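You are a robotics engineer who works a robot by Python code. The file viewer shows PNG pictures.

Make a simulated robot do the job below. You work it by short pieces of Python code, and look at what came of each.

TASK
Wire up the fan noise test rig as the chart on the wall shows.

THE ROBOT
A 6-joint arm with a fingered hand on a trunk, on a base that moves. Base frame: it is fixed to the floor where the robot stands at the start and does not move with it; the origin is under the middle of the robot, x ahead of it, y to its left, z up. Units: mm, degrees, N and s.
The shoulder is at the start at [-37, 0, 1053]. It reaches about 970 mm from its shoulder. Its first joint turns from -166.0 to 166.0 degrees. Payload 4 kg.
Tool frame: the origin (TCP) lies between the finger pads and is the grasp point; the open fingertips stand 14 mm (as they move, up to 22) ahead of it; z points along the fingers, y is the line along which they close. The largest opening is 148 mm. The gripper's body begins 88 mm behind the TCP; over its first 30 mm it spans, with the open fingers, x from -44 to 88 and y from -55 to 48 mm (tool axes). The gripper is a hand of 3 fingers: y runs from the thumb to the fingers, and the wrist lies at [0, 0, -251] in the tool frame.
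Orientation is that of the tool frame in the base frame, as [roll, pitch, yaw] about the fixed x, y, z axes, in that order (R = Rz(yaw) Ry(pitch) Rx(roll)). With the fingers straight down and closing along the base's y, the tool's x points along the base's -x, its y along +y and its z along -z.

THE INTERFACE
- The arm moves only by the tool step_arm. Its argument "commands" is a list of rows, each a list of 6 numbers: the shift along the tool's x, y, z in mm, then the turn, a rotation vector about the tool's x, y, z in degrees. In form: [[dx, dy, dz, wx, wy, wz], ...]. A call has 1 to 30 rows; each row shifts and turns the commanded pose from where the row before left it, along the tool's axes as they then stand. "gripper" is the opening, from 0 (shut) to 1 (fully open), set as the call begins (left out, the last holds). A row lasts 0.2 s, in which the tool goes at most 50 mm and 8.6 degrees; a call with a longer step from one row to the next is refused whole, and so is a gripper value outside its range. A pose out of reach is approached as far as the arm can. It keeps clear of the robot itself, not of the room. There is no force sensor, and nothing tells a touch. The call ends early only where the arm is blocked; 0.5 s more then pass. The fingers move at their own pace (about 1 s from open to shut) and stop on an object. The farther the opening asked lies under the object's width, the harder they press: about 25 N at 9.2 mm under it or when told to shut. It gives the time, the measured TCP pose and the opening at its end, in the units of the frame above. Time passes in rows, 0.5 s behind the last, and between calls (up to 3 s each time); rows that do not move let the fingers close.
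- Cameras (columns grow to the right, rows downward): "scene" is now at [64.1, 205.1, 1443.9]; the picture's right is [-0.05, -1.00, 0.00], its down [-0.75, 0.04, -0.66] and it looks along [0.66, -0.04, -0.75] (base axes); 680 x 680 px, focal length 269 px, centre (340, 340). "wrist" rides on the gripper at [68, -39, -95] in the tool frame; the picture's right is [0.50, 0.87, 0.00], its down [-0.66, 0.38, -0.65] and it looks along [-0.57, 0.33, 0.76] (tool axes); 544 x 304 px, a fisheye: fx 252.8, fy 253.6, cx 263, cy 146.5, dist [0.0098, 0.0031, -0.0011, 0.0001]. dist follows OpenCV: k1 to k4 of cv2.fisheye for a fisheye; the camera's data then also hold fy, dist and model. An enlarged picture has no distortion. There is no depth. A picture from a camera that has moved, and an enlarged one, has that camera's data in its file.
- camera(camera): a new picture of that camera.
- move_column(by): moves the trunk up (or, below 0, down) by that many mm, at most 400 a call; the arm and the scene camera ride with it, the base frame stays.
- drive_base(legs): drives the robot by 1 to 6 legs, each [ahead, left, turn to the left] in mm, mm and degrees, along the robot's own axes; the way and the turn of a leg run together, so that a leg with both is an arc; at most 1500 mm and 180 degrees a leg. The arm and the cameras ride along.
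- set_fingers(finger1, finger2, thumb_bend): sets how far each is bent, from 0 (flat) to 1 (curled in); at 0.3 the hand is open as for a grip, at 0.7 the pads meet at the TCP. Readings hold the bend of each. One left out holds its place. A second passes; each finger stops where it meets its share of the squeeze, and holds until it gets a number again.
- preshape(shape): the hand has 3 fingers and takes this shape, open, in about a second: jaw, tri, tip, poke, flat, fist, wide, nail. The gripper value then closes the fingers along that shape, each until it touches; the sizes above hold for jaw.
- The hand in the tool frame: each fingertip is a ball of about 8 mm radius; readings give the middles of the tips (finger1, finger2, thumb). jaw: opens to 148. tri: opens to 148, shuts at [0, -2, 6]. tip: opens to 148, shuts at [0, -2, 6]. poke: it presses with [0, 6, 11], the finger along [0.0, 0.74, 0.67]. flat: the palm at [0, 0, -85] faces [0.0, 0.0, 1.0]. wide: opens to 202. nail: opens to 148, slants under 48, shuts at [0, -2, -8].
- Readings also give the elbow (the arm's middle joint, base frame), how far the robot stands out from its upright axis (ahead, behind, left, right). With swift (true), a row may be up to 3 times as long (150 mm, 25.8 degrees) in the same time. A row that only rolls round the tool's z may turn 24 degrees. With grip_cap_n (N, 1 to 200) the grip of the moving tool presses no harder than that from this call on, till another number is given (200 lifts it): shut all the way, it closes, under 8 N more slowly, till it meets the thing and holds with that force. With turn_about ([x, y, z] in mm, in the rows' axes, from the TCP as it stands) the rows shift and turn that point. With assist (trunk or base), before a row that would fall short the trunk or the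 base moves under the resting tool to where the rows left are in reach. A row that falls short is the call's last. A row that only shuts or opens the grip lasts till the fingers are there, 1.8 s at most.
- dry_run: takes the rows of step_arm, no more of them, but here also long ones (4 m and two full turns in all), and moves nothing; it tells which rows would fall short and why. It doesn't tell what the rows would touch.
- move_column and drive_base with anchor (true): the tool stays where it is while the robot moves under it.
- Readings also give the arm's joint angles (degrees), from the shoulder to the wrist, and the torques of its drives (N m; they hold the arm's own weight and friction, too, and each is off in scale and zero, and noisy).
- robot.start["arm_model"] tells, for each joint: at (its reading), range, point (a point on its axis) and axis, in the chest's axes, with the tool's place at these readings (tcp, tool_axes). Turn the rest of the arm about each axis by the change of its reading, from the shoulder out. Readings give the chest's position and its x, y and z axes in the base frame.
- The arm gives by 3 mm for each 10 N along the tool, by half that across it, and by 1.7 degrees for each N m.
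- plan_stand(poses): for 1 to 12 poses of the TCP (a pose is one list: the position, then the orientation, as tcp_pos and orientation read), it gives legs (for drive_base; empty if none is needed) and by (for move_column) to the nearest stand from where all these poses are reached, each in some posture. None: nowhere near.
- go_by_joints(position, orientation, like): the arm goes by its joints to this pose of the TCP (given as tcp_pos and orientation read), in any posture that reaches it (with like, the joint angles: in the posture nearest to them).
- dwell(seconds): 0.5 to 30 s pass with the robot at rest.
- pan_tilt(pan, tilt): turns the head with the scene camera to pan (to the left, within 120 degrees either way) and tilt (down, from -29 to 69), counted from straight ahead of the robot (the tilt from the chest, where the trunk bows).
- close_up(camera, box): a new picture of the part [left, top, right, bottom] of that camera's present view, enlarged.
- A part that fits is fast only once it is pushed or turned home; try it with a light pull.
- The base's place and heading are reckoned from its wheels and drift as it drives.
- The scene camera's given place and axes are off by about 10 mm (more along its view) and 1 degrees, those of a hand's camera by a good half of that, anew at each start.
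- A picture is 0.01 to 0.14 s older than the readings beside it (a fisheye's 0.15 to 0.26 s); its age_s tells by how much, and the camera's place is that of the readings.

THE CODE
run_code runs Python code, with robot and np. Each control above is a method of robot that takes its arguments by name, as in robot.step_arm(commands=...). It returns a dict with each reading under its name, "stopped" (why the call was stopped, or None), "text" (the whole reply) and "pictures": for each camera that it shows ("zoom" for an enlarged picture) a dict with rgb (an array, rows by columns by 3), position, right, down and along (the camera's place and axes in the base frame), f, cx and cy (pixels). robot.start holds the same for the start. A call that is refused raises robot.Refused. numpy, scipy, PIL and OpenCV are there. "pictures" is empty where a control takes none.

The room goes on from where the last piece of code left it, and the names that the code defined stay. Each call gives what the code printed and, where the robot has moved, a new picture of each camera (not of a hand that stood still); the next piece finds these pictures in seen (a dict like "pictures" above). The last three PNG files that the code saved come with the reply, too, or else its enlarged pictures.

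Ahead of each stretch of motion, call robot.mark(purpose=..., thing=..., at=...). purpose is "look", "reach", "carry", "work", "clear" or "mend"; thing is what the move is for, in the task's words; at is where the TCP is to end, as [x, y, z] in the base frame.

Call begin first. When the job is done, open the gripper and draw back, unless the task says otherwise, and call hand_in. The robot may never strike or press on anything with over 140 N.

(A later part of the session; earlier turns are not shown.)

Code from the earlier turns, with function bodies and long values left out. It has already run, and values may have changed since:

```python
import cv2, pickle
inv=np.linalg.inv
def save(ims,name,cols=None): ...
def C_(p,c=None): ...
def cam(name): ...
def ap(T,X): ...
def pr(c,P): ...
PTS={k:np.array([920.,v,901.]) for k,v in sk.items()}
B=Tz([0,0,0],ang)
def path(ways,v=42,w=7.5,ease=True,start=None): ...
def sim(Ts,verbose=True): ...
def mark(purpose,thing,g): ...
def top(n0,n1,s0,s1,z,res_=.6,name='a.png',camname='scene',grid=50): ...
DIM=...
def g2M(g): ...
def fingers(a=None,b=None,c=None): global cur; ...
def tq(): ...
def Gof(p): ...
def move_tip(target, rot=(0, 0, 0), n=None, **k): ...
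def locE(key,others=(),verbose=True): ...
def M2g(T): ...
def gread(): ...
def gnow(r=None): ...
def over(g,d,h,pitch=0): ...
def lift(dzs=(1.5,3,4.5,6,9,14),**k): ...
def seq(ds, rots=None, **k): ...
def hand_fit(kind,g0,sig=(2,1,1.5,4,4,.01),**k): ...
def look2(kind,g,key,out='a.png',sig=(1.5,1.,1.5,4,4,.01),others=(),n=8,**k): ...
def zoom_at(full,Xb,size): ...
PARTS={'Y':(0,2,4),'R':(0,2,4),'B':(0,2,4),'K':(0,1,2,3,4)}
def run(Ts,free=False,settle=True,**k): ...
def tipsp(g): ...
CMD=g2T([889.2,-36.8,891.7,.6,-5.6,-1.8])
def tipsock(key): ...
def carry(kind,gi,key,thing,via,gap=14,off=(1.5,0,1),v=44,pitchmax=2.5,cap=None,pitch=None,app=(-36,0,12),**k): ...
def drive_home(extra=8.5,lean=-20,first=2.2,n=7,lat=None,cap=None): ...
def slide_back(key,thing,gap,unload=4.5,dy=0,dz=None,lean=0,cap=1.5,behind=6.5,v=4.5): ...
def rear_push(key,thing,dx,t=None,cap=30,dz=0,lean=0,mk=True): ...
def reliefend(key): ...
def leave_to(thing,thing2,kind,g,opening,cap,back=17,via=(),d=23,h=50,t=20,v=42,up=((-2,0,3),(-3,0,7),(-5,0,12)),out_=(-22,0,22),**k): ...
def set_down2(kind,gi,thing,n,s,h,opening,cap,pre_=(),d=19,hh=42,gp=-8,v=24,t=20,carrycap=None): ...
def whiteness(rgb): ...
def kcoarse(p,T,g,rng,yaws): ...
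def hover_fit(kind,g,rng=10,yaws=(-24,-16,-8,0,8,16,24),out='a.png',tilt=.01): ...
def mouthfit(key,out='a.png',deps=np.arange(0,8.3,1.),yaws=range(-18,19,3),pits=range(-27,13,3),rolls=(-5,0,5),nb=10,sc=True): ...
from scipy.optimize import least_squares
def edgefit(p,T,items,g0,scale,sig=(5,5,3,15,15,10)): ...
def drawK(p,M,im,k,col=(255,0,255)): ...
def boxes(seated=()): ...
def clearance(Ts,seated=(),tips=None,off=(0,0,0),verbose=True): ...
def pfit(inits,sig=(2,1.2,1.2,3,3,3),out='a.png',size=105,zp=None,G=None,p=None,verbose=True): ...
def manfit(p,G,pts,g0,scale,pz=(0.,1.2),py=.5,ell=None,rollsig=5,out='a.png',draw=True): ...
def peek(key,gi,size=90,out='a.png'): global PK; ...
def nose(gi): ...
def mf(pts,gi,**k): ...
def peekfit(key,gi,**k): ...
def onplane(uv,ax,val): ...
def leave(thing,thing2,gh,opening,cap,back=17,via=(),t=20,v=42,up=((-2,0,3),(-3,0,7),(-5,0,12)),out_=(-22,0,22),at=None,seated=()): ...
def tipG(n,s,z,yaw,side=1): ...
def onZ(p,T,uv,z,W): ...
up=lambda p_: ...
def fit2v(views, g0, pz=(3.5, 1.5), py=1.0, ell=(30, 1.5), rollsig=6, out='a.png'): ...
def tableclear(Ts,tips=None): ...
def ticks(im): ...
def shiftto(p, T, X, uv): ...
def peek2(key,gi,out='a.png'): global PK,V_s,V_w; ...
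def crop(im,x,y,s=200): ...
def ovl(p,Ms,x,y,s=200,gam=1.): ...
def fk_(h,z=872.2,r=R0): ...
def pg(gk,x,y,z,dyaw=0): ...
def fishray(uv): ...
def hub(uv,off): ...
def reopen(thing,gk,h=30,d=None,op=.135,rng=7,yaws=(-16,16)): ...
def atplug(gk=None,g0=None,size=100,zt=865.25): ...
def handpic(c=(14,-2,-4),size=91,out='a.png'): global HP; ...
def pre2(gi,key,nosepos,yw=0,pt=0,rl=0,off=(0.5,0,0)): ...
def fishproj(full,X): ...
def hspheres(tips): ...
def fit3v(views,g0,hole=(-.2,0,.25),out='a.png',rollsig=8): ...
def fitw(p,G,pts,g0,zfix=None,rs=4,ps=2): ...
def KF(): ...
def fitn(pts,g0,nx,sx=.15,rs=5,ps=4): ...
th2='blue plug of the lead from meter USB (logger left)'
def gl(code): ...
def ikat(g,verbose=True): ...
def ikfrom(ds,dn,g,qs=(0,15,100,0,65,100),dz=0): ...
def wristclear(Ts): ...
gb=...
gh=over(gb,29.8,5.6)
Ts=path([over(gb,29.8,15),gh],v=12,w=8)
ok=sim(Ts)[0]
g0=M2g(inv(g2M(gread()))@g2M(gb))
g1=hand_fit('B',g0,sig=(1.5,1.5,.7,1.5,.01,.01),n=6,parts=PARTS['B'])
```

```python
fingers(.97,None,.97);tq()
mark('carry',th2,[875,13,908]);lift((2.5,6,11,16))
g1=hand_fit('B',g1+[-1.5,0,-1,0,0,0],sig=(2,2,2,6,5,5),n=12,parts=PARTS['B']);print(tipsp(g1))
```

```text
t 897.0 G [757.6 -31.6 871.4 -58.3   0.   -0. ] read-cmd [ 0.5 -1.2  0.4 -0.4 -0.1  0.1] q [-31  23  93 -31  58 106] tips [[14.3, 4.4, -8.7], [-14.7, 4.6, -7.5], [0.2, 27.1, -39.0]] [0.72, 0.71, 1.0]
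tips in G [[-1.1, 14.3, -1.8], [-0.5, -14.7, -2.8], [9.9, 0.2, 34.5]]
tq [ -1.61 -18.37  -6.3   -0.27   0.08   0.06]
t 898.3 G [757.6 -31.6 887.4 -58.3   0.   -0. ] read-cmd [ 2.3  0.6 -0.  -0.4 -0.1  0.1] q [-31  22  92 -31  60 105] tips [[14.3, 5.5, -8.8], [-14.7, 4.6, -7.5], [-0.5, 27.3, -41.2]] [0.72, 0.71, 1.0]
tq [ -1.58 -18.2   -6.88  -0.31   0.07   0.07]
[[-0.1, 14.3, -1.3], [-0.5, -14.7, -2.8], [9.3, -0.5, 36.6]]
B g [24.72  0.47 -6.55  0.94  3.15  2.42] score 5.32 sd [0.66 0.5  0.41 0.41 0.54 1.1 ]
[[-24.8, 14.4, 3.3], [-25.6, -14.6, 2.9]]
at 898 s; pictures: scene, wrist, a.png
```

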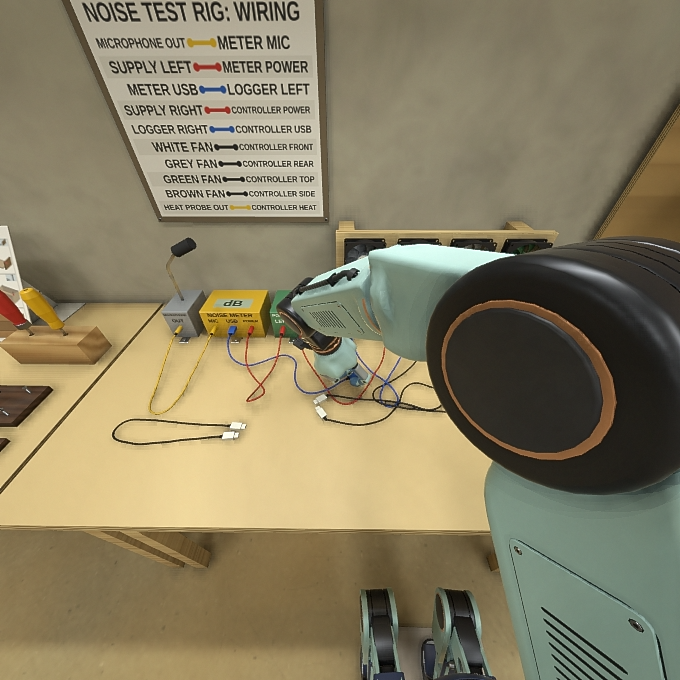

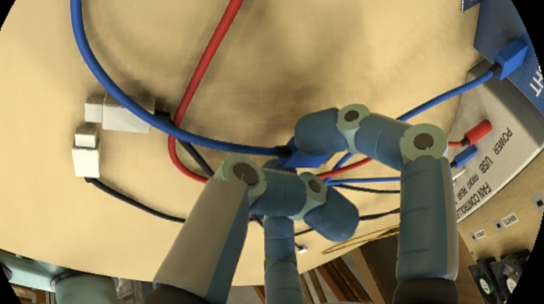

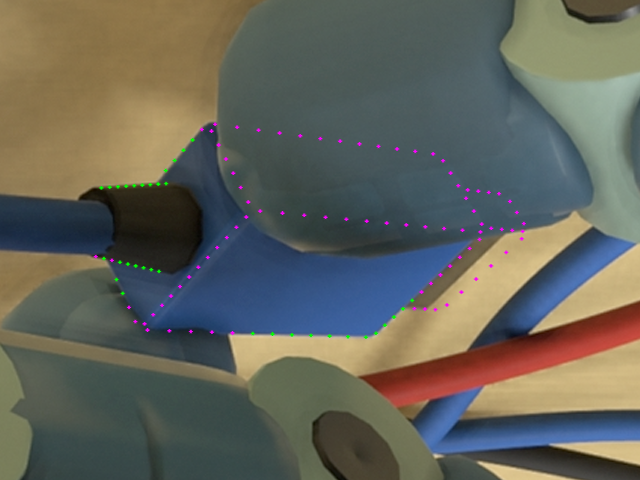

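```python
key='lL'; gi=g1
gi=carry('B',gi,key,th2,[[785,-14,903,-38,0,0]],gap=6,v=30);clearance([CMD],('lR',))
```

```text
sim ok True n 10 end [-26.  28.  77. -24.  46.  39.   0.] min [-31.  20.  77. -31.  44.  39.   0.] max [-26.  28.  92. -24.  60. 105.   0.] min|J6| 44.0 maxstep [ 1.  4.  6.  2.  2. 10.]
t 900.8 G [878.7  13.3 906.1  -0.8  -3.3  -2.3] read-cmd [ 1.8  0.4  0.1  0.1 -0.2  0.1] q [-26  28  78 -24  45  39] tips [[14.3, 5.5, -8.8], [-14.7, 4.6, -7.5], [-0.5, 27.3, -41.2]] [0.72, 0.71, 1.0]
tq [ -1.67 -21.18  -7.33  -0.25  -0.36   0.08]
camfix [] + 26 [ 1.67  1.36  1.77 -0.09  0.03 -0.13] sd [0.17 0.19 0.31] res [0.3 0.8] out 0
B g [24.87  0.48 -6.87  2.19  2.65  0.2 ] score 4.81 sd [0.57 0.42 0.38 0.35 0.41 1.2 ]
tip-socket [-5.38  0.14 -0.42] plug ypr [ 1.2 -0.7 -2.3] G [-38.7   0.1   4.8] vis-cmd [ 2.5 -0.2  0.6] pinch in plug [-25.3   0.3   3.6]
{'lR': (9.9, 0, 18), 'lRr': (11.7, 0, 18)}
at 901 s; pictures: scene, wrist, a.png
```

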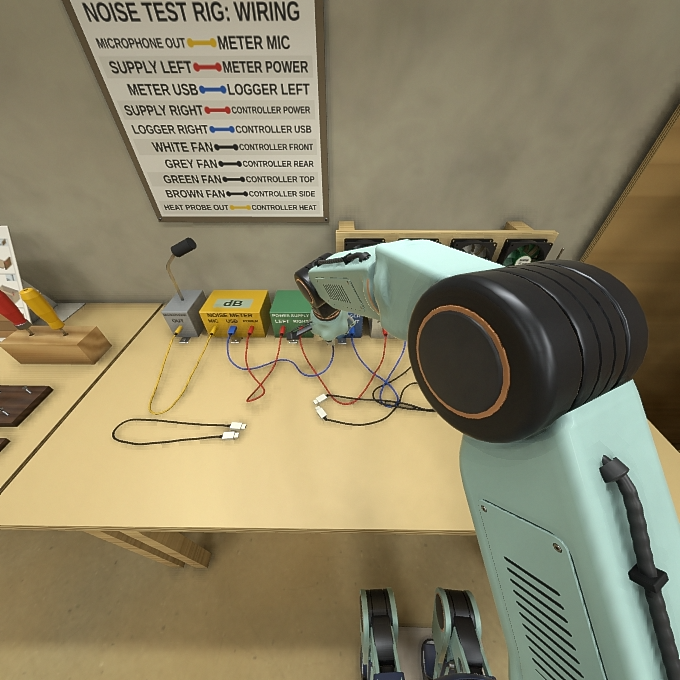

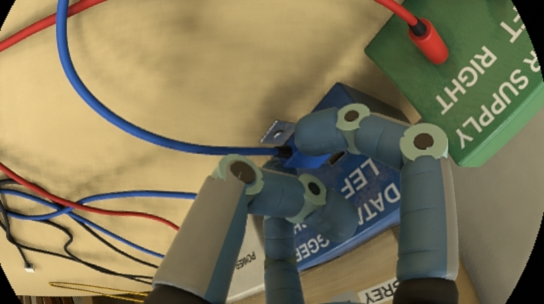

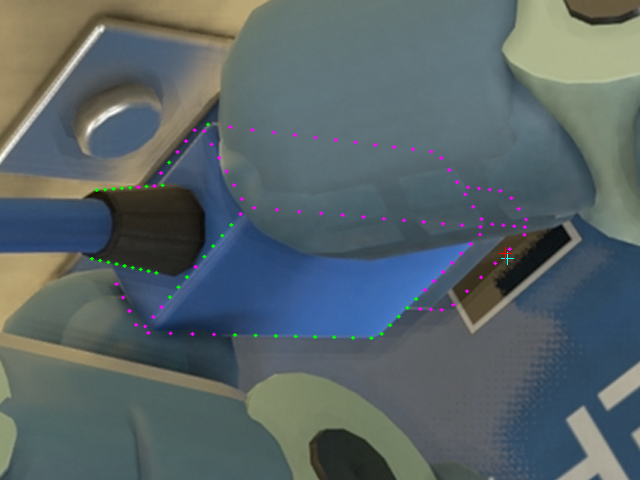

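```python
def peekB(key,gi):
    global PK
    full,E,fd=locE(key,verbose=False);G=Gof(full);GB=E@inv(B)@G;p=zoom_at(full,ap(G@g2M(gi),[-3,-3,0]),91);PK=dict(p=p,G=G,GB=GB,key=key,full=full,E=E)
    q=zoom_at(cam('scene'),ap(B,PTS[key]+[-8,2,0]),16);PK['q']=q
    save([ticks((255*(up(p)/255.)**.7).astype('u1')),ticks((255*(up(q)/255.)**.7).astype('u1'))],'a.png')
peekB(key,gi);p=PK['p'];save(cv2.resize((255*(up(p)[340:500,300:660]/255.)**.7).astype('u1'),None,fx=4,fy=4,interpolation=cv2.INTER_CUBIC),'b.png')
```

```text
at 901 s; pictures: a.png, b.png
```

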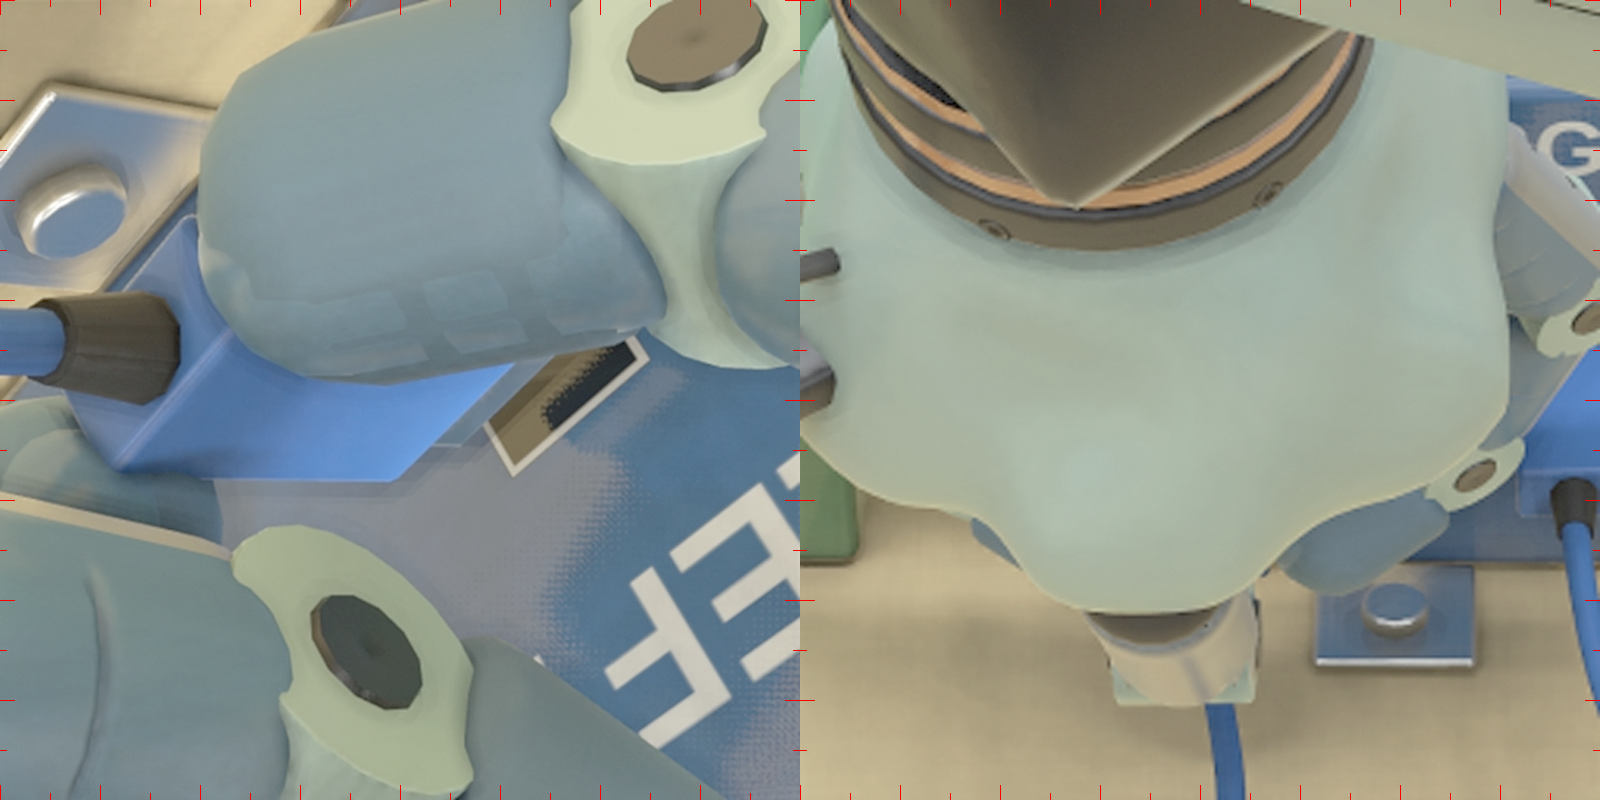

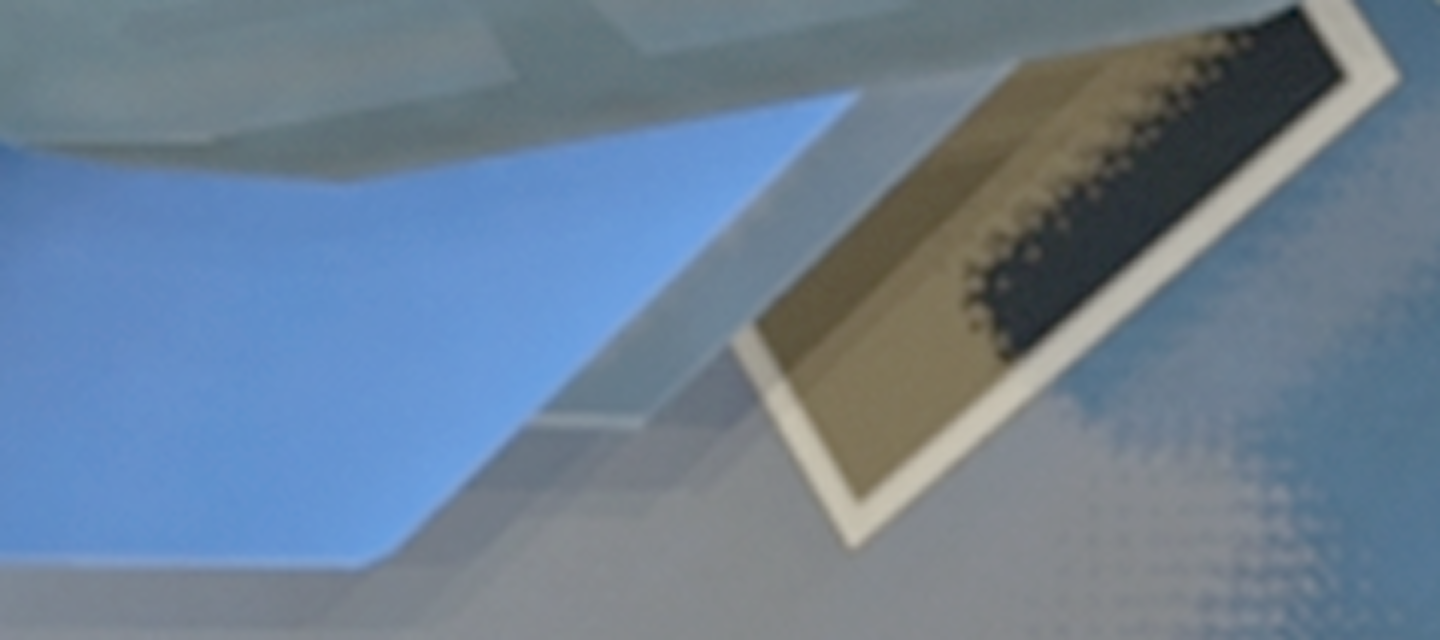

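```python
print('hole',onplane((514.5,465.5),0,0),onplane((636.2,359),0,0))
for x_ in(-4.4,-5.4,-6.4):
    A=onplane((460.5,446.75),0,x_+.12);Bp=onplane((554.5,355.5),0,x_-.1);print(x_,A,Bp,'roll',np.degrees(np.arctan2(Bp[2]-A[2],Bp[1]-A[1])).round(1))
DB=DIM['B'];L_,w_,h_=DB['L'],DB['W']/2,DB['H']/2;e_=.2;wp,hp,lp=6,2.25,DB['Lp']-DB['c']
FB={'FR':([0-e_,-w_+e_,h_-e_],None),'PR':([lp,-wp,hp],None),'RR':([-L_+e_,-w_+e_,h_-e_],None),'LB':([-L_+e_,w_-e_,-h_+e_],None),'right':([-L_,-w_+e_,h_-e_],[0,-w_+e_,h_-e_]),'front':([-e_,-w_,h_-e_],[-e_,w_,h_-e_]),'pfront':([lp,-wp,hp],[lp,wp,hp]),'pright':([0,-wp,hp],[lp,-wp,hp]),'rear':([-L_+e_,-w_,h_-e_],[-L_+e_,w_,h_-e_]),'rel':([-L_-7.5,0,0],None),'rright':([-L_+e_,-w_+e_,h_],[-L_+e_,-w_+e_,-h_]),'rbot':([-L_+e_,-w_,-h_+e_],[-L_+e_,w_,-h_+e_])}
F=FB
pw=[('FR',(393,482)),('PR',(460.5,446.75)),('pfront',(554.5,355.5)),('front',(515,363)),('front',(433,446)),('right',(300,481)),('right',(190,478)),('pright',(435,446)),('LB',(190,213)),('rright',(70,407)),('rbot',(115,288))]
g1=fitw(PK['p'],PK['G'],pw,gi,None,10,10);M=PK['GB']@g2M(g1);print(ap(M,[lp,0,0])-PTS[key],M2g(M)[3:])
```

```text
hole [ 0.   -6.63  2.81] [0.   6.46 2.73]
-4.4 [-4.28 -7.19  0.83] [-4.5   3.58  0.51] roll -1.7
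-5.4 [-5.28 -6.54  1.32] [-5.5   4.14  1.01] roll -1.7
-6.4 [-6.28 -5.9   1.82] [-6.5   4.69  1.51] roll -1.7
[22.1  2.2 -5.4 -0.6  5.4 -0.3] cost 41.3 [[-22.6, 11.9, 2.0], [-22.5, -17.1, 0.3]]
[-8.23  1.53  0.48] [-1.68  1.88 -2.69]
at 901 s; pictures: none, as the robot has not moved
```

```python
F=KF();mark('work',th2,gnow()+[16,0,1,0,-9,0])
move_tip([-2.3,-.1,.3],(2,0,-.5),n=2)
gi=look2('B',gi,key,sig=(1,.7,.8,2,2.5,1.5),n=5,parts=PARTS['B'],out='c.png');peekB(key,gi);p=PK['p'];save(cv2.resize((255*(up(p)[340:500,300:660]/255.)**.7).astype('u1'),None,fx=4,fy=4,interpolation=cv2.INTER_CUBIC),'b.png')
```

```text
move [ 3.08 -0.13  0.72]
t 901.7 G [881.8  13.2 906.8  -1.4  -3.2  -0.3] read-cmd [ 1.  -0.  -0.6  0.1 -0.1 -0.2] q [-25  28  77 -21  45  37] tips [[14.3, 5.5, -8.8], [-14.7, 4.6, -7.5], [-0.5, 27.3, -41.2]] [0.72, 0.71, 1.0]
camfix [] + 25 [ 2.86 -0.56  0.73 -0.13  0.08 -0.14] sd [0.17 0.18 0.3 ] res [0.3 0.7] out 0
B g [25.34  0.15 -6.93  1.16  3.42  2.35] score 4.37 sd [0.54 0.41 0.35 0.37 0.43 1.  ]
tip-socket [-1.42 -1.13  0.17] plug ypr [-0.3  0.1  1.7] G [-35.2  -0.5   5.6] vis-cmd [ 3.  -0.7  0.7] pinch in plug [-25.8   0.3   3.3]
at 902 s; pictures: scene, wrist, c.png, a.png, b.png
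```

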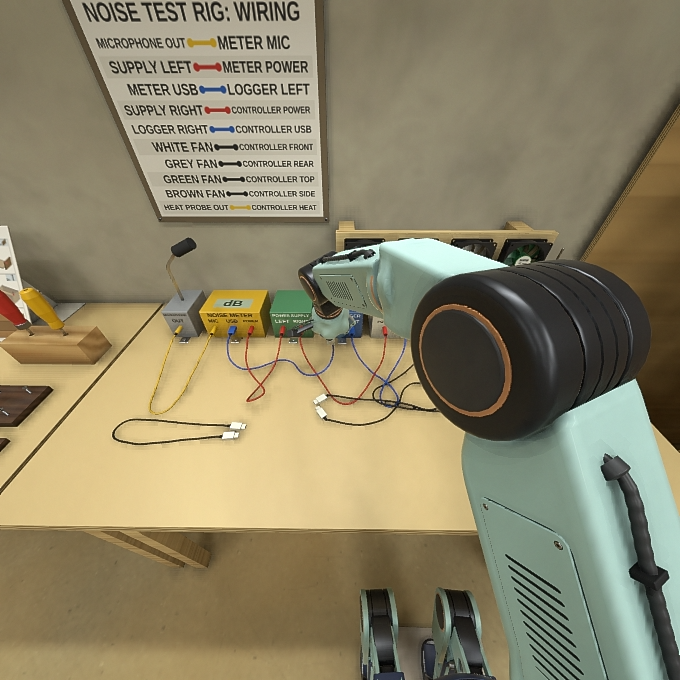

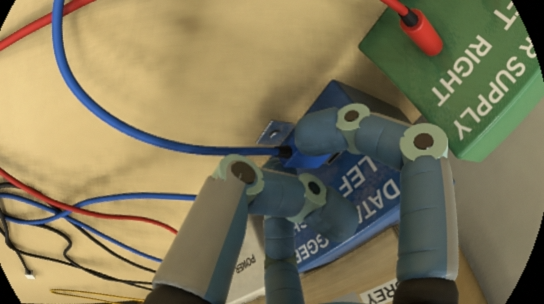

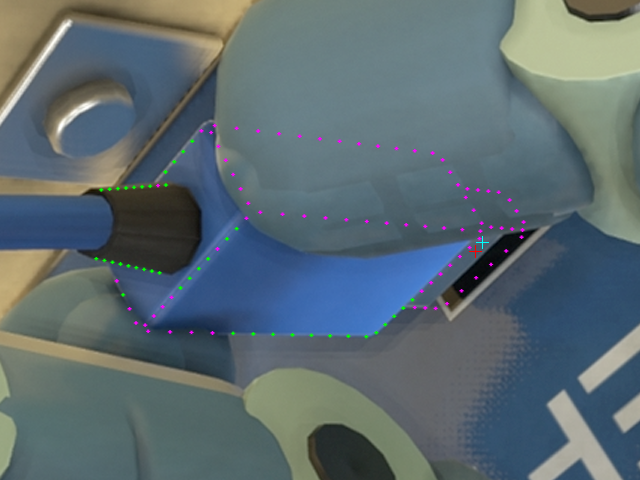

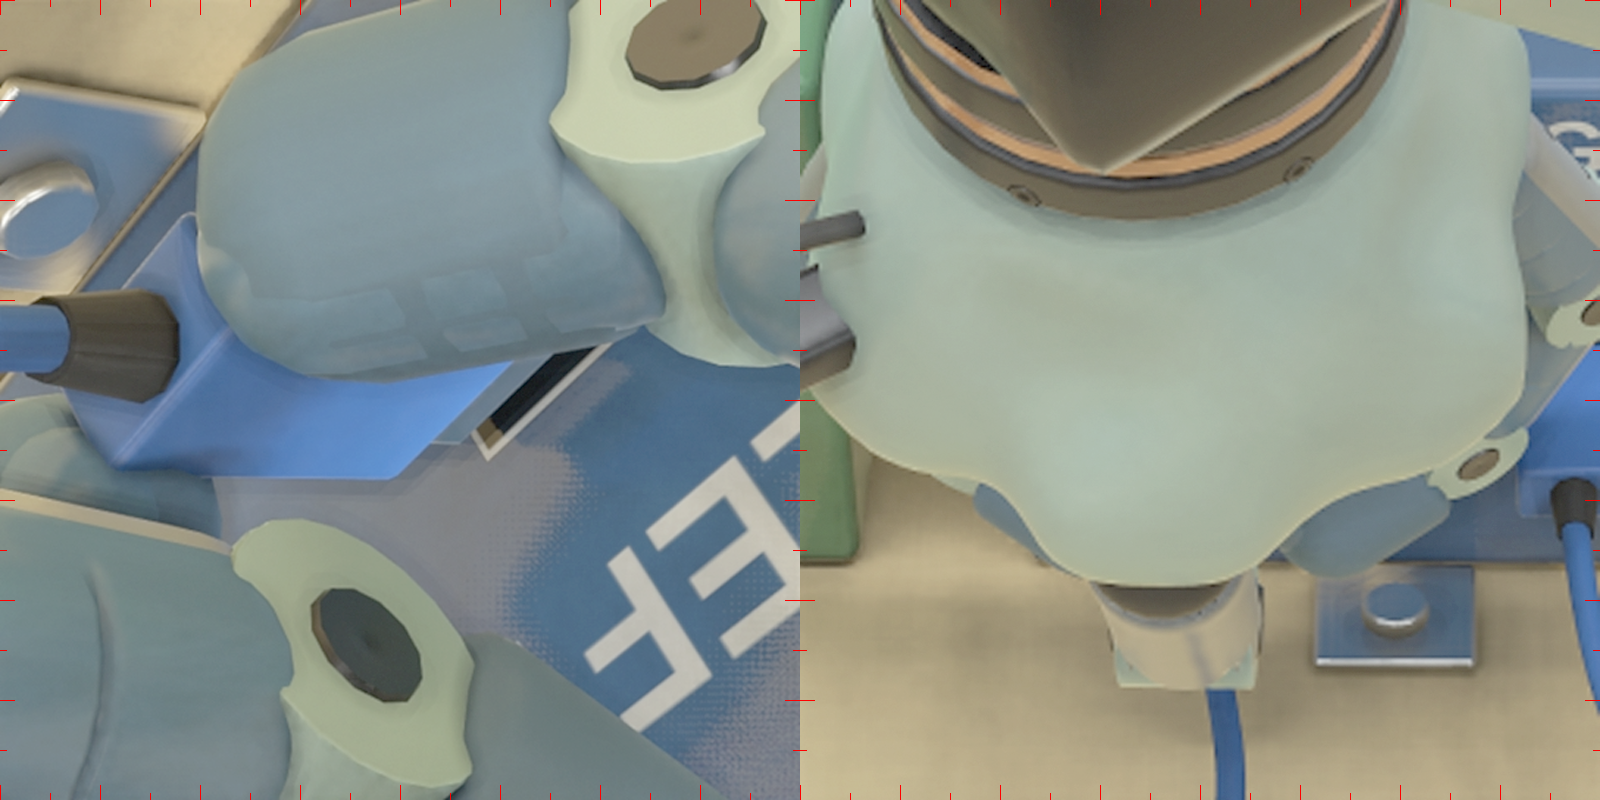

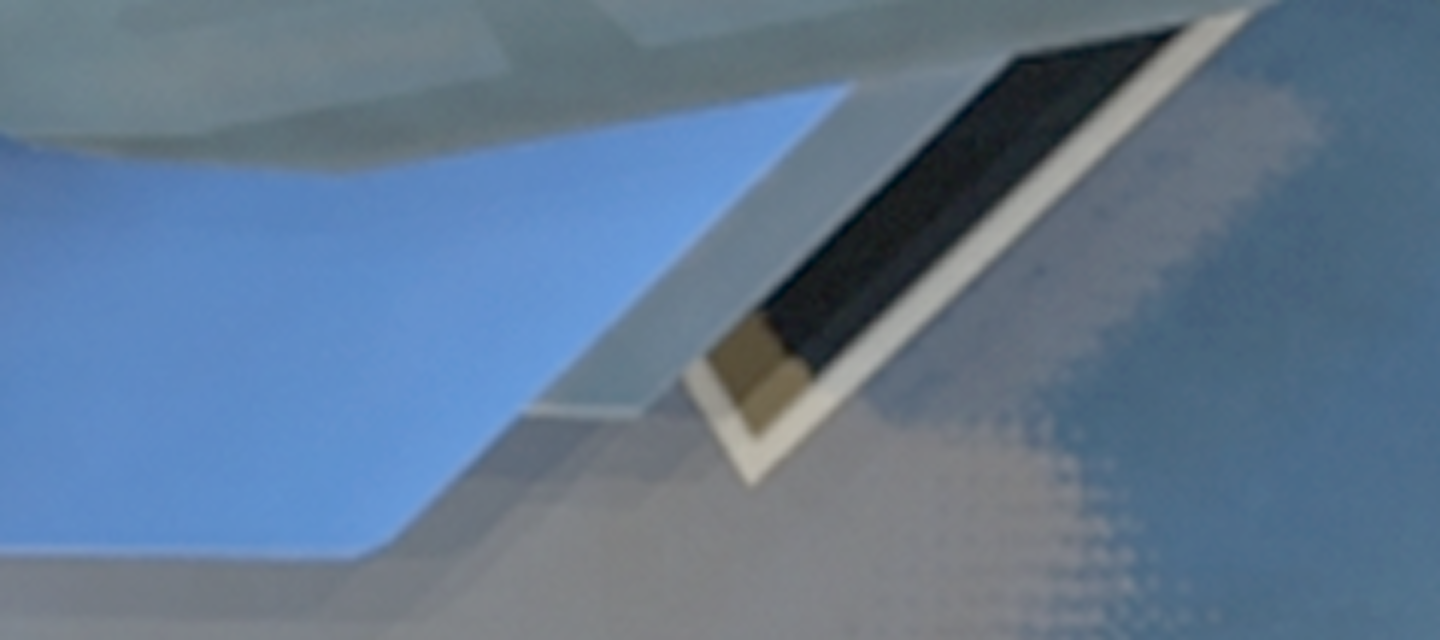

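```python
seq([[1,.6,0],[1.5,0,0],[1.8,0,0],[2.2,0,0],[2.5,0,.1]],grip_cap_n=22);tq()
gi=look2('B',gi+[-3,0,0,0,0,0],key,sig=(2.5,1,1.2,3,4,2.5),n=12,parts=PARTS['B'],out='c.png');peekB(key,gi);p=PK['p'];save(cv2.resize((255*(up(p)[340:500,300:660]/255.)**.7).astype('u1'),None,fx=4,fy=4,interpolation=cv2.INTER_CUBIC),'b.png')
```

```text
t 903.3 G [890.8  13.8 906.9  -1.4  -3.2  -0.3] read-cmd [-0.1  1.4 -0.9 -0.   0.  -0.3] q [-25  29  75 -21  46  37] tips [[14.3, 3.6, -8.2], [-14.9, 4.1, -8.0], [0.0, 28.9, -40.8]] [0.72, 0.72, 1.0]
tq [ -0.77 -20.73  -8.96  -0.36  -0.88   0.03]
camfix [] + 21 [ 1.84  0.1   0.13  0.06 -0.02  0.05] sd [0.21 0.3  0.31] res [0.3 1. ] out 0
B g [24.18 -2.32 -7.21 -0.54  0.26  2.43] score 4.72 sd [0.57 0.44 0.36 0.35 0.43 0.75]
tip-socket [ 4.08 -1.47 -0.8 ] plug ypr [-2.  -3.   1.9] G [-28.5   1.9   4.5] vis-cmd [ 0.7  1.1 -0.5] pinch in plug [-25.6   2.    4.5]
at 903 s; pictures: scene, wrist, c.png, a.png, b.png
```

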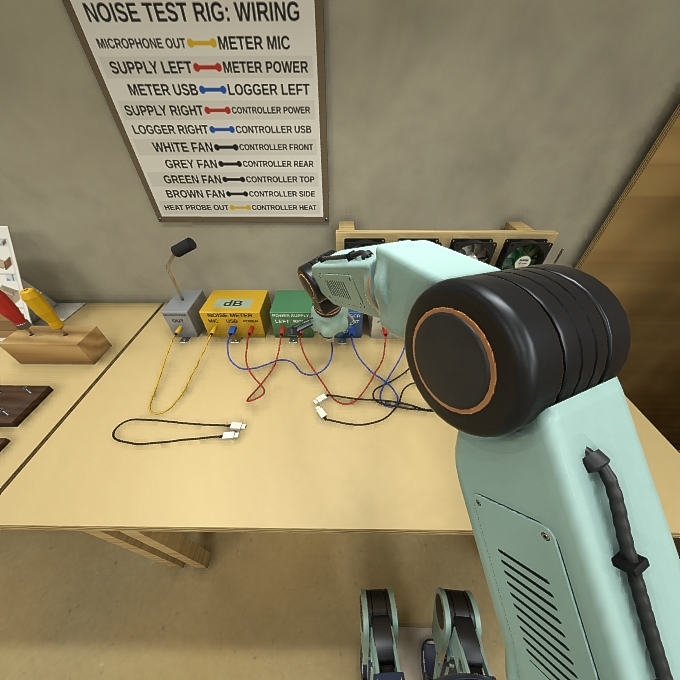

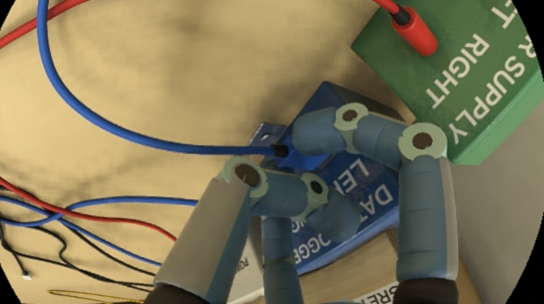

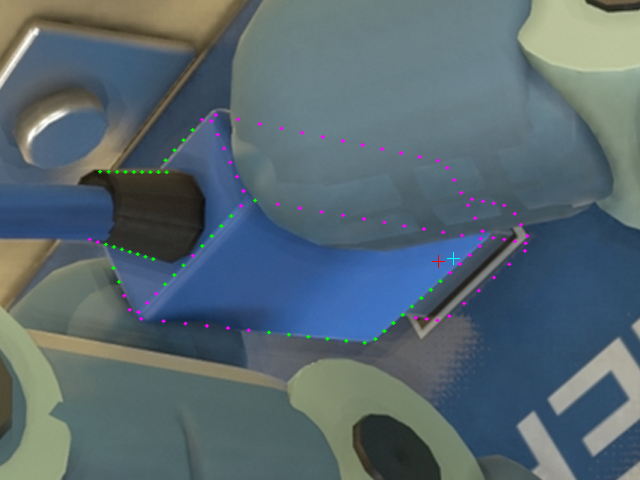

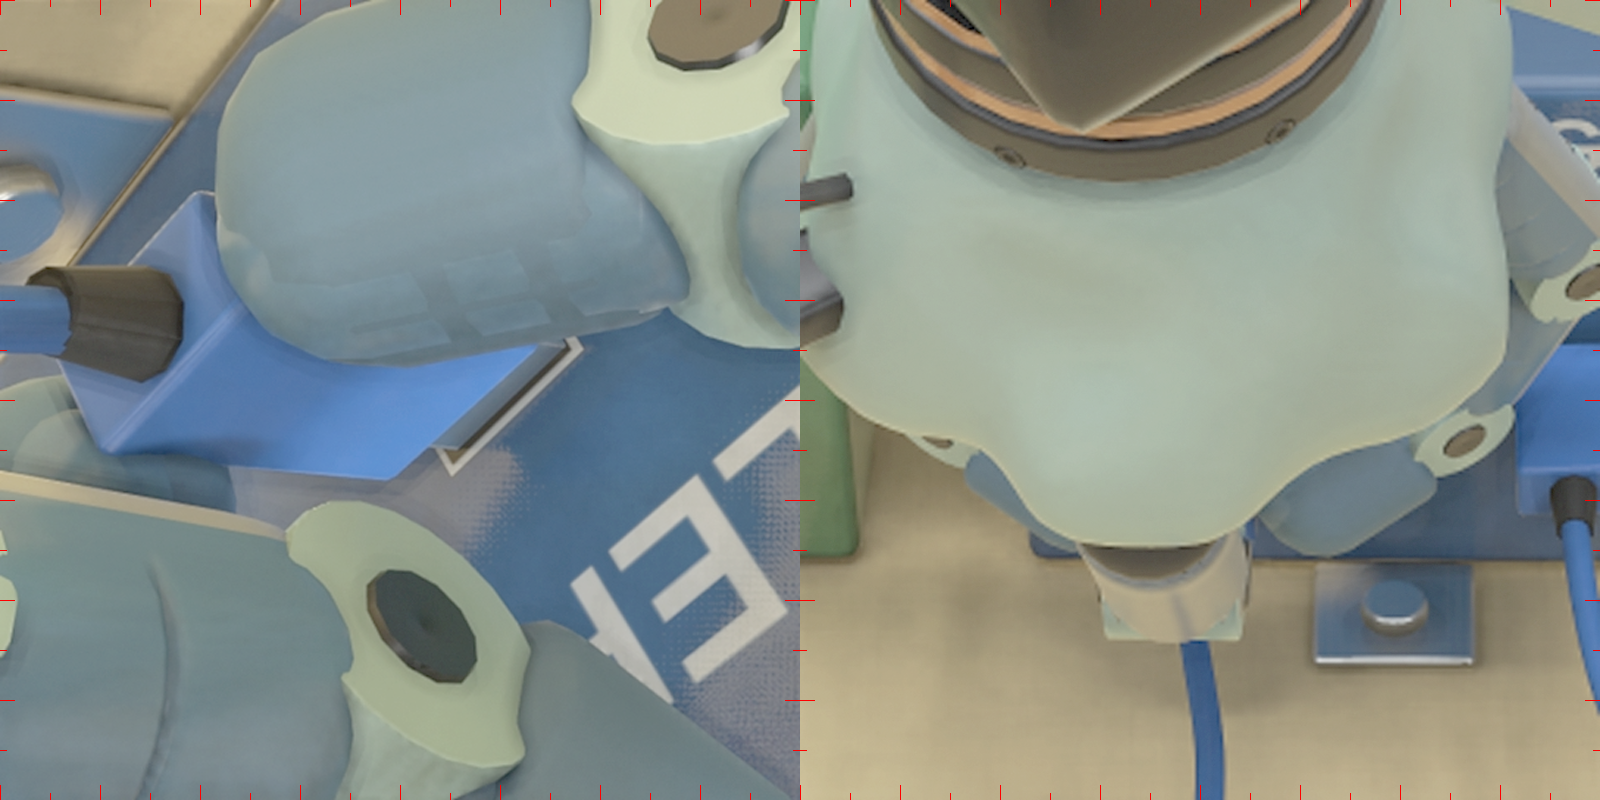

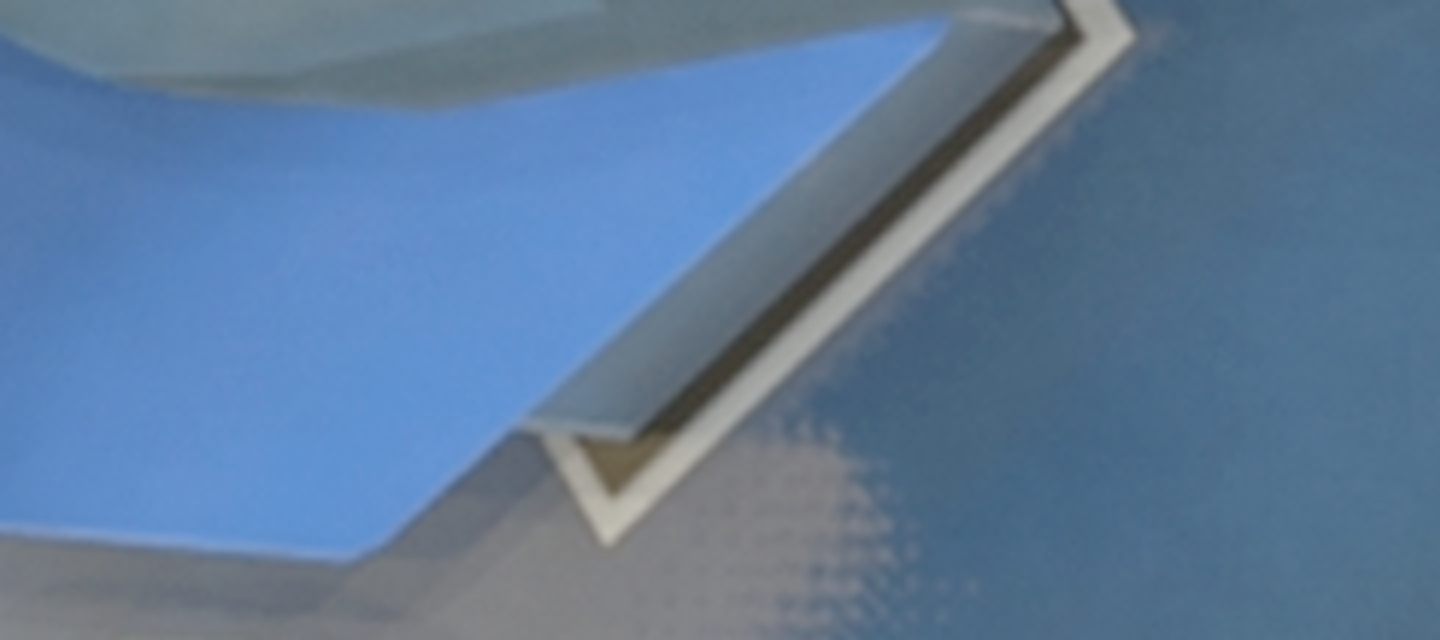

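```python
seq([[-.5,-1.2,.7],[.7,-.7,.4],[1.6,0,0],[1.8,0,.1]],[(-.5,0,0),(-.5,0,0),(0,-1,0),(0,-1,0)]);tq()
gi=look2('B',gi+[-2,1.5,0,1,2,0],key,sig=(2.5,1,1.2,3,4,2.5),n=12,parts=PARTS['B'],out='c.png');peekB(key,gi);p=PK['p'];save(cv2.resize((255*(up(p)[340:500,300:660]/255.)**.7).astype('u1'),None,fx=4,fy=4,interpolation=cv2.INTER_CUBIC),'b.png')
```

```text
t 904.6 G [894.4  11.9 908.1  -1.3  -5.3  -1.3] read-cmd [-0.2  0.8 -0.  -0.1  0.2 -0.1] q [-25  29  76 -24  44  39] tips [[13.9, 3.0, -9.1], [-14.9, 4.1, -8.0], [0.0, 28.9, -40.8]] [0.72, 0.72, 1.0]
tq [ -0.84 -21.    -8.64  -0.44  -0.8    0.05]
camfix [] + 20 [ 1.    1.6   0.67  0.13 -0.08  0.05] sd [0.23 0.34 0.3 ] res [0.4 3.2] out 0
B g [20.48 -0.55 -8.88  5.85  4.71  6.83] score 4.21 sd [0.59 0.48 0.43 0.46 0.44 0.93]
tip-socket [ 4.87 -1.73 -0.19] plug ypr [ 4.3 -0.4  5. ] G [-24.4  -1.    6.7] vis-cmd [1.2 0.1 0.5] pinch in plug [-22.6   2.9   4.5]
at 905 s; pictures: scene, wrist, c.png, a.png, b.png
```

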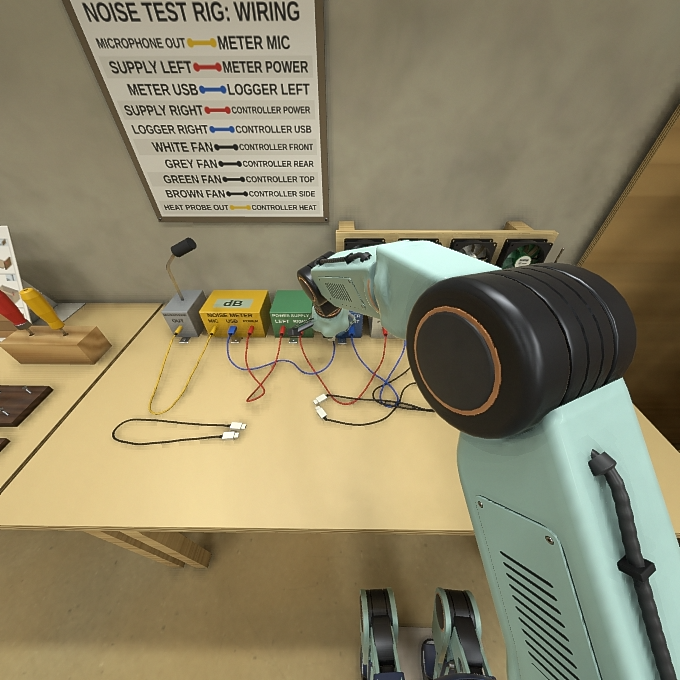

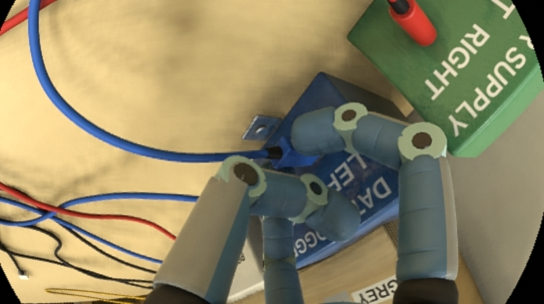

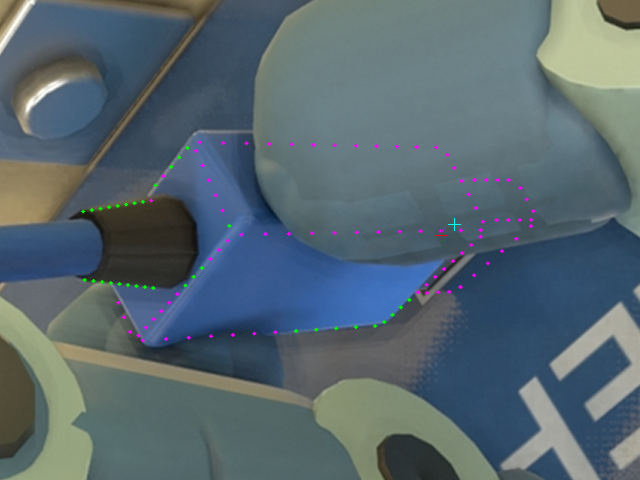

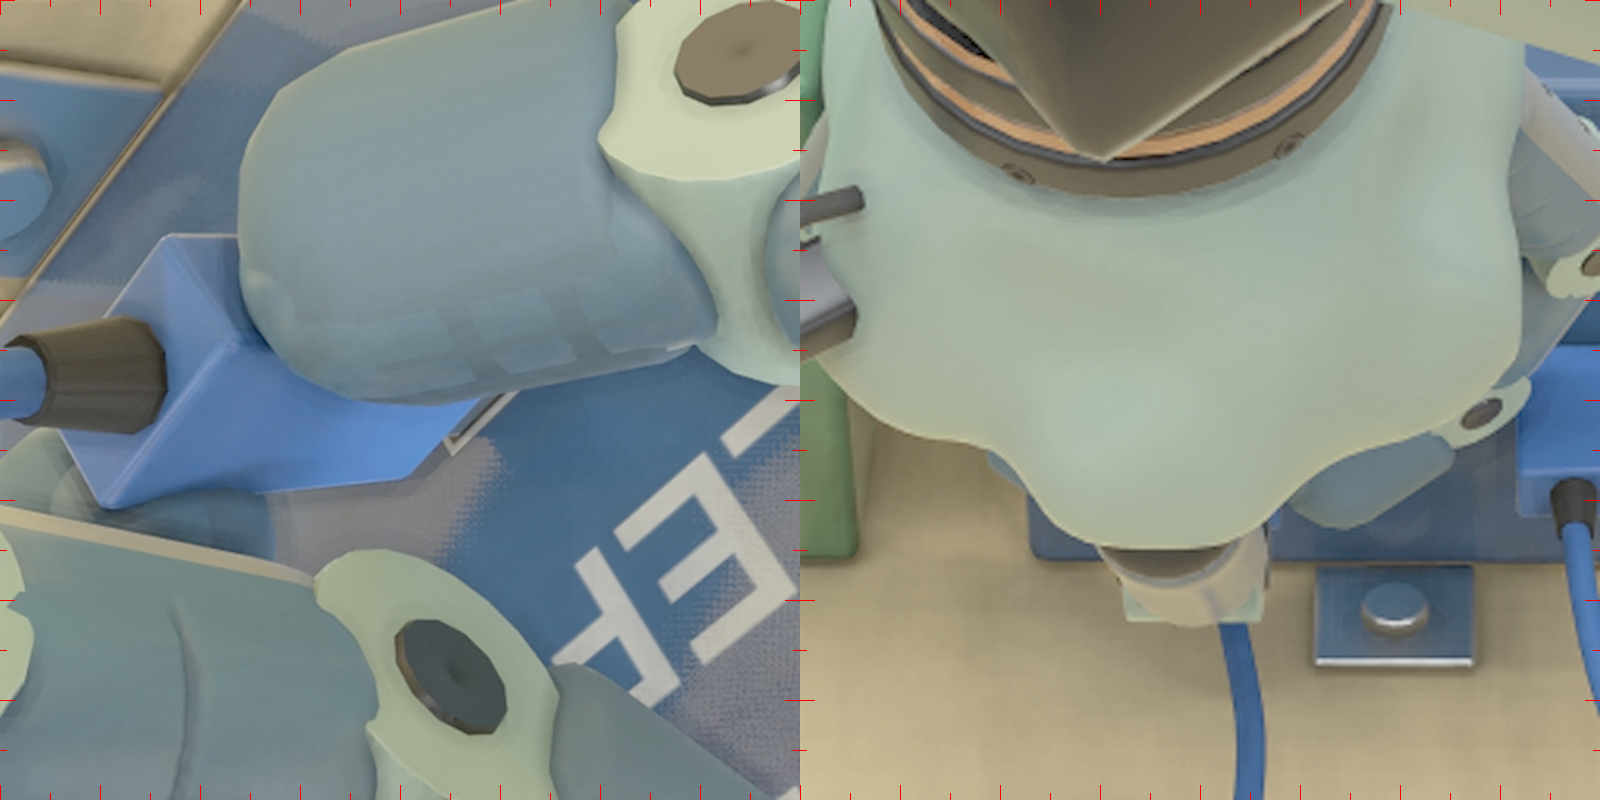

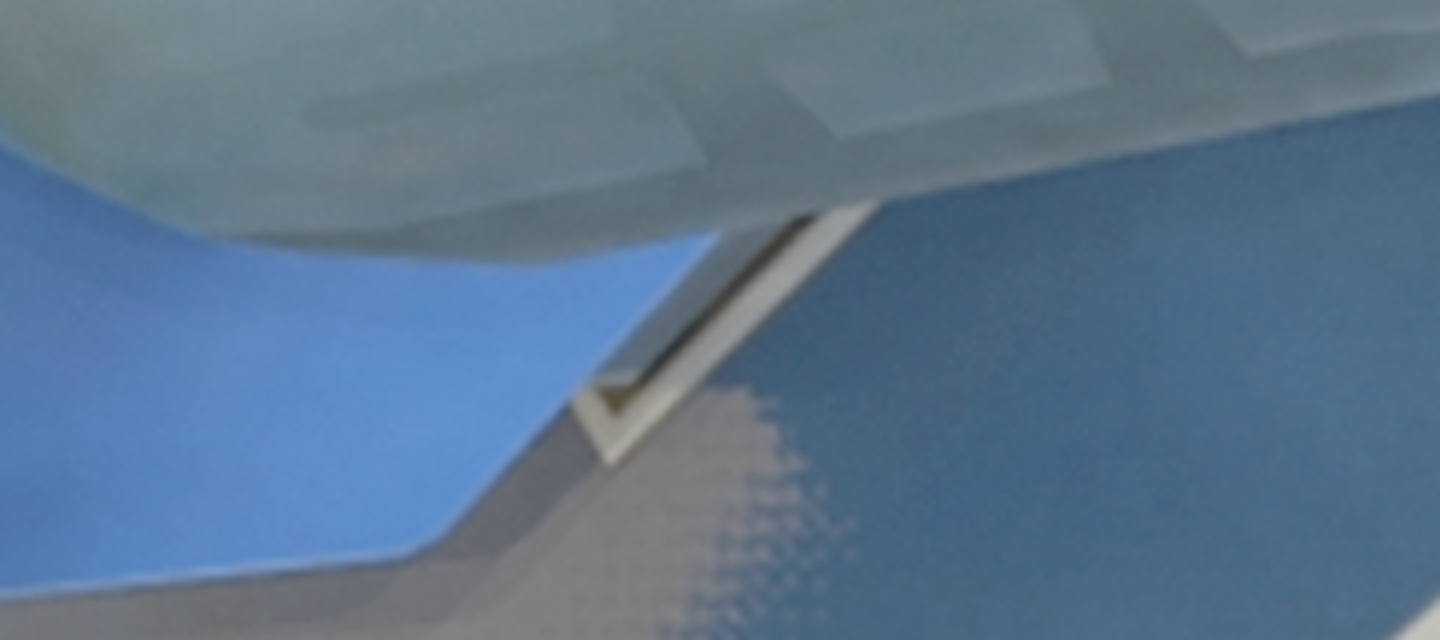

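```python
FB.update(RL=([-L_+e_,w_-e_,h_-e_],None))
def fitB(pw,g0,hole=(-.08,0,.25)):
    p,G=PK['p'],PK['G'];c=C_(p);k=800/p['rgb'].shape[0];key=PK['key']
    def f(g):
        r=[];M=G@g2M(g)
        for nm,uv in pw:
            a,b=FB[nm];uv=np.array(uv,float);A=pr(c,ap(M,a))*k
            if b is None:r+=list((A-uv)/2)
            else:d=pr(c,ap(M,b))*k-A;r.append((d[0]*(uv-A)[1]-d[1]*(uv-A)[0])/np.linalg.norm(d)/2*1.5)
        M=PK['GB']@g2M(g);o=M[:3,3]-PTS[key];a=M[:3,0];e=o-a*o[0]/a[0]
        r+=[(e[1]-hole[0])/hole[2],(e[2]-hole[1])/hole[2],M2g(M)[5]/3];return np.array(r)
    s=least_squares(f,g0);M=PK['GB']@g2M(s.x);print(s.x.round(1),'res',s.fun.round(1));print('front',(M[:3,3]-PTS[key]).round(1),'ypr',M2g(M)[3:].round(1),'tips',tipsp(s.x),'G',(PK['GB'][:3,3]-PTS[key]).round(1));return s.x
g1=fitB([('FR',(405,479)),('RR',(106,508)),('RL',(235,344)),('LB',(168,235)),('right',(270,492)),('front',(479,398)),('pright',(450,436)),('rright',(60,432)),('rbot',(95,318))],gi)
```

```text
[17.9  1.6 -7.7  3.2  8.3  0.4] res [-0.8 -0.5 -2.  -0.2 -0.3 -0.4 -1.5 -1.5  0.7  0.4 -0.3 -0.1 -3.9  0.4  0.9 -0.4]
front [-6.  -0.1  0.6] ypr [ 1.5  3.2 -1.2] tips [[-20.3, 13.5, 2.9], [-20.4, -15.4, 2.4]] G [-24.6  -1.1   6.7]
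at 905 s; pictures: none, as the robot has not moved
```

```python
gi=g1
seq([[.8,.3,-.8],[1.2,.3,-.8],[1.5,0,-.4],[-1.3,0,0],[-1.2,0,0]],[(0,-1.5,0),(0,-1.5,0),(0,-1.5,0),(0,0,0),(0,0,0)]);tq()
gi=look2('B',gi+[-2,0,0,0,0,0],key,sig=(2.5,1,1.2,3,4,2.5),n=12,parts=PARTS['B'],out='c.png');peekB(key,gi)
```

```text
t 906.2 G [895.4  12.5 906.1  -1.4  -9.7  -1.2] read-cmd [ 0.2  0.5 -0.1  0.  -0.1  0.1] q [-26  27  81 -31  38  46] tips [[13.4, 4.2, -8.7], [-15.8, 5.4, -8.2], [0.0, 28.9, -40.8]] [0.72, 0.72, 1.0]
tq [ -1.47 -20.28  -7.98  -0.12  -0.31   0.  ]
camfix [] + 20 [ 3.03  1.92 -0.03  0.08 -0.1  -0.04] sd [0.22 0.33 0.32] res [ 0.3 36. ] out 1
B g [16.32  0.28 -8.12  2.27  8.61  0.69] score 4.35 sd [0.43 0.36 0.34 0.35 0.29 0.78]
tip-socket [ 3.42 -0.35  0.06] plug ypr [ 0.6 -1.3 -0.9] G [-22.2  -0.1   5.1] vis-cmd [2.4 0.4 0.8] pinch in plug [-17.7  -0.8   3.7]
at 906 s; pictures: scene, wrist, c.png, a.png
```

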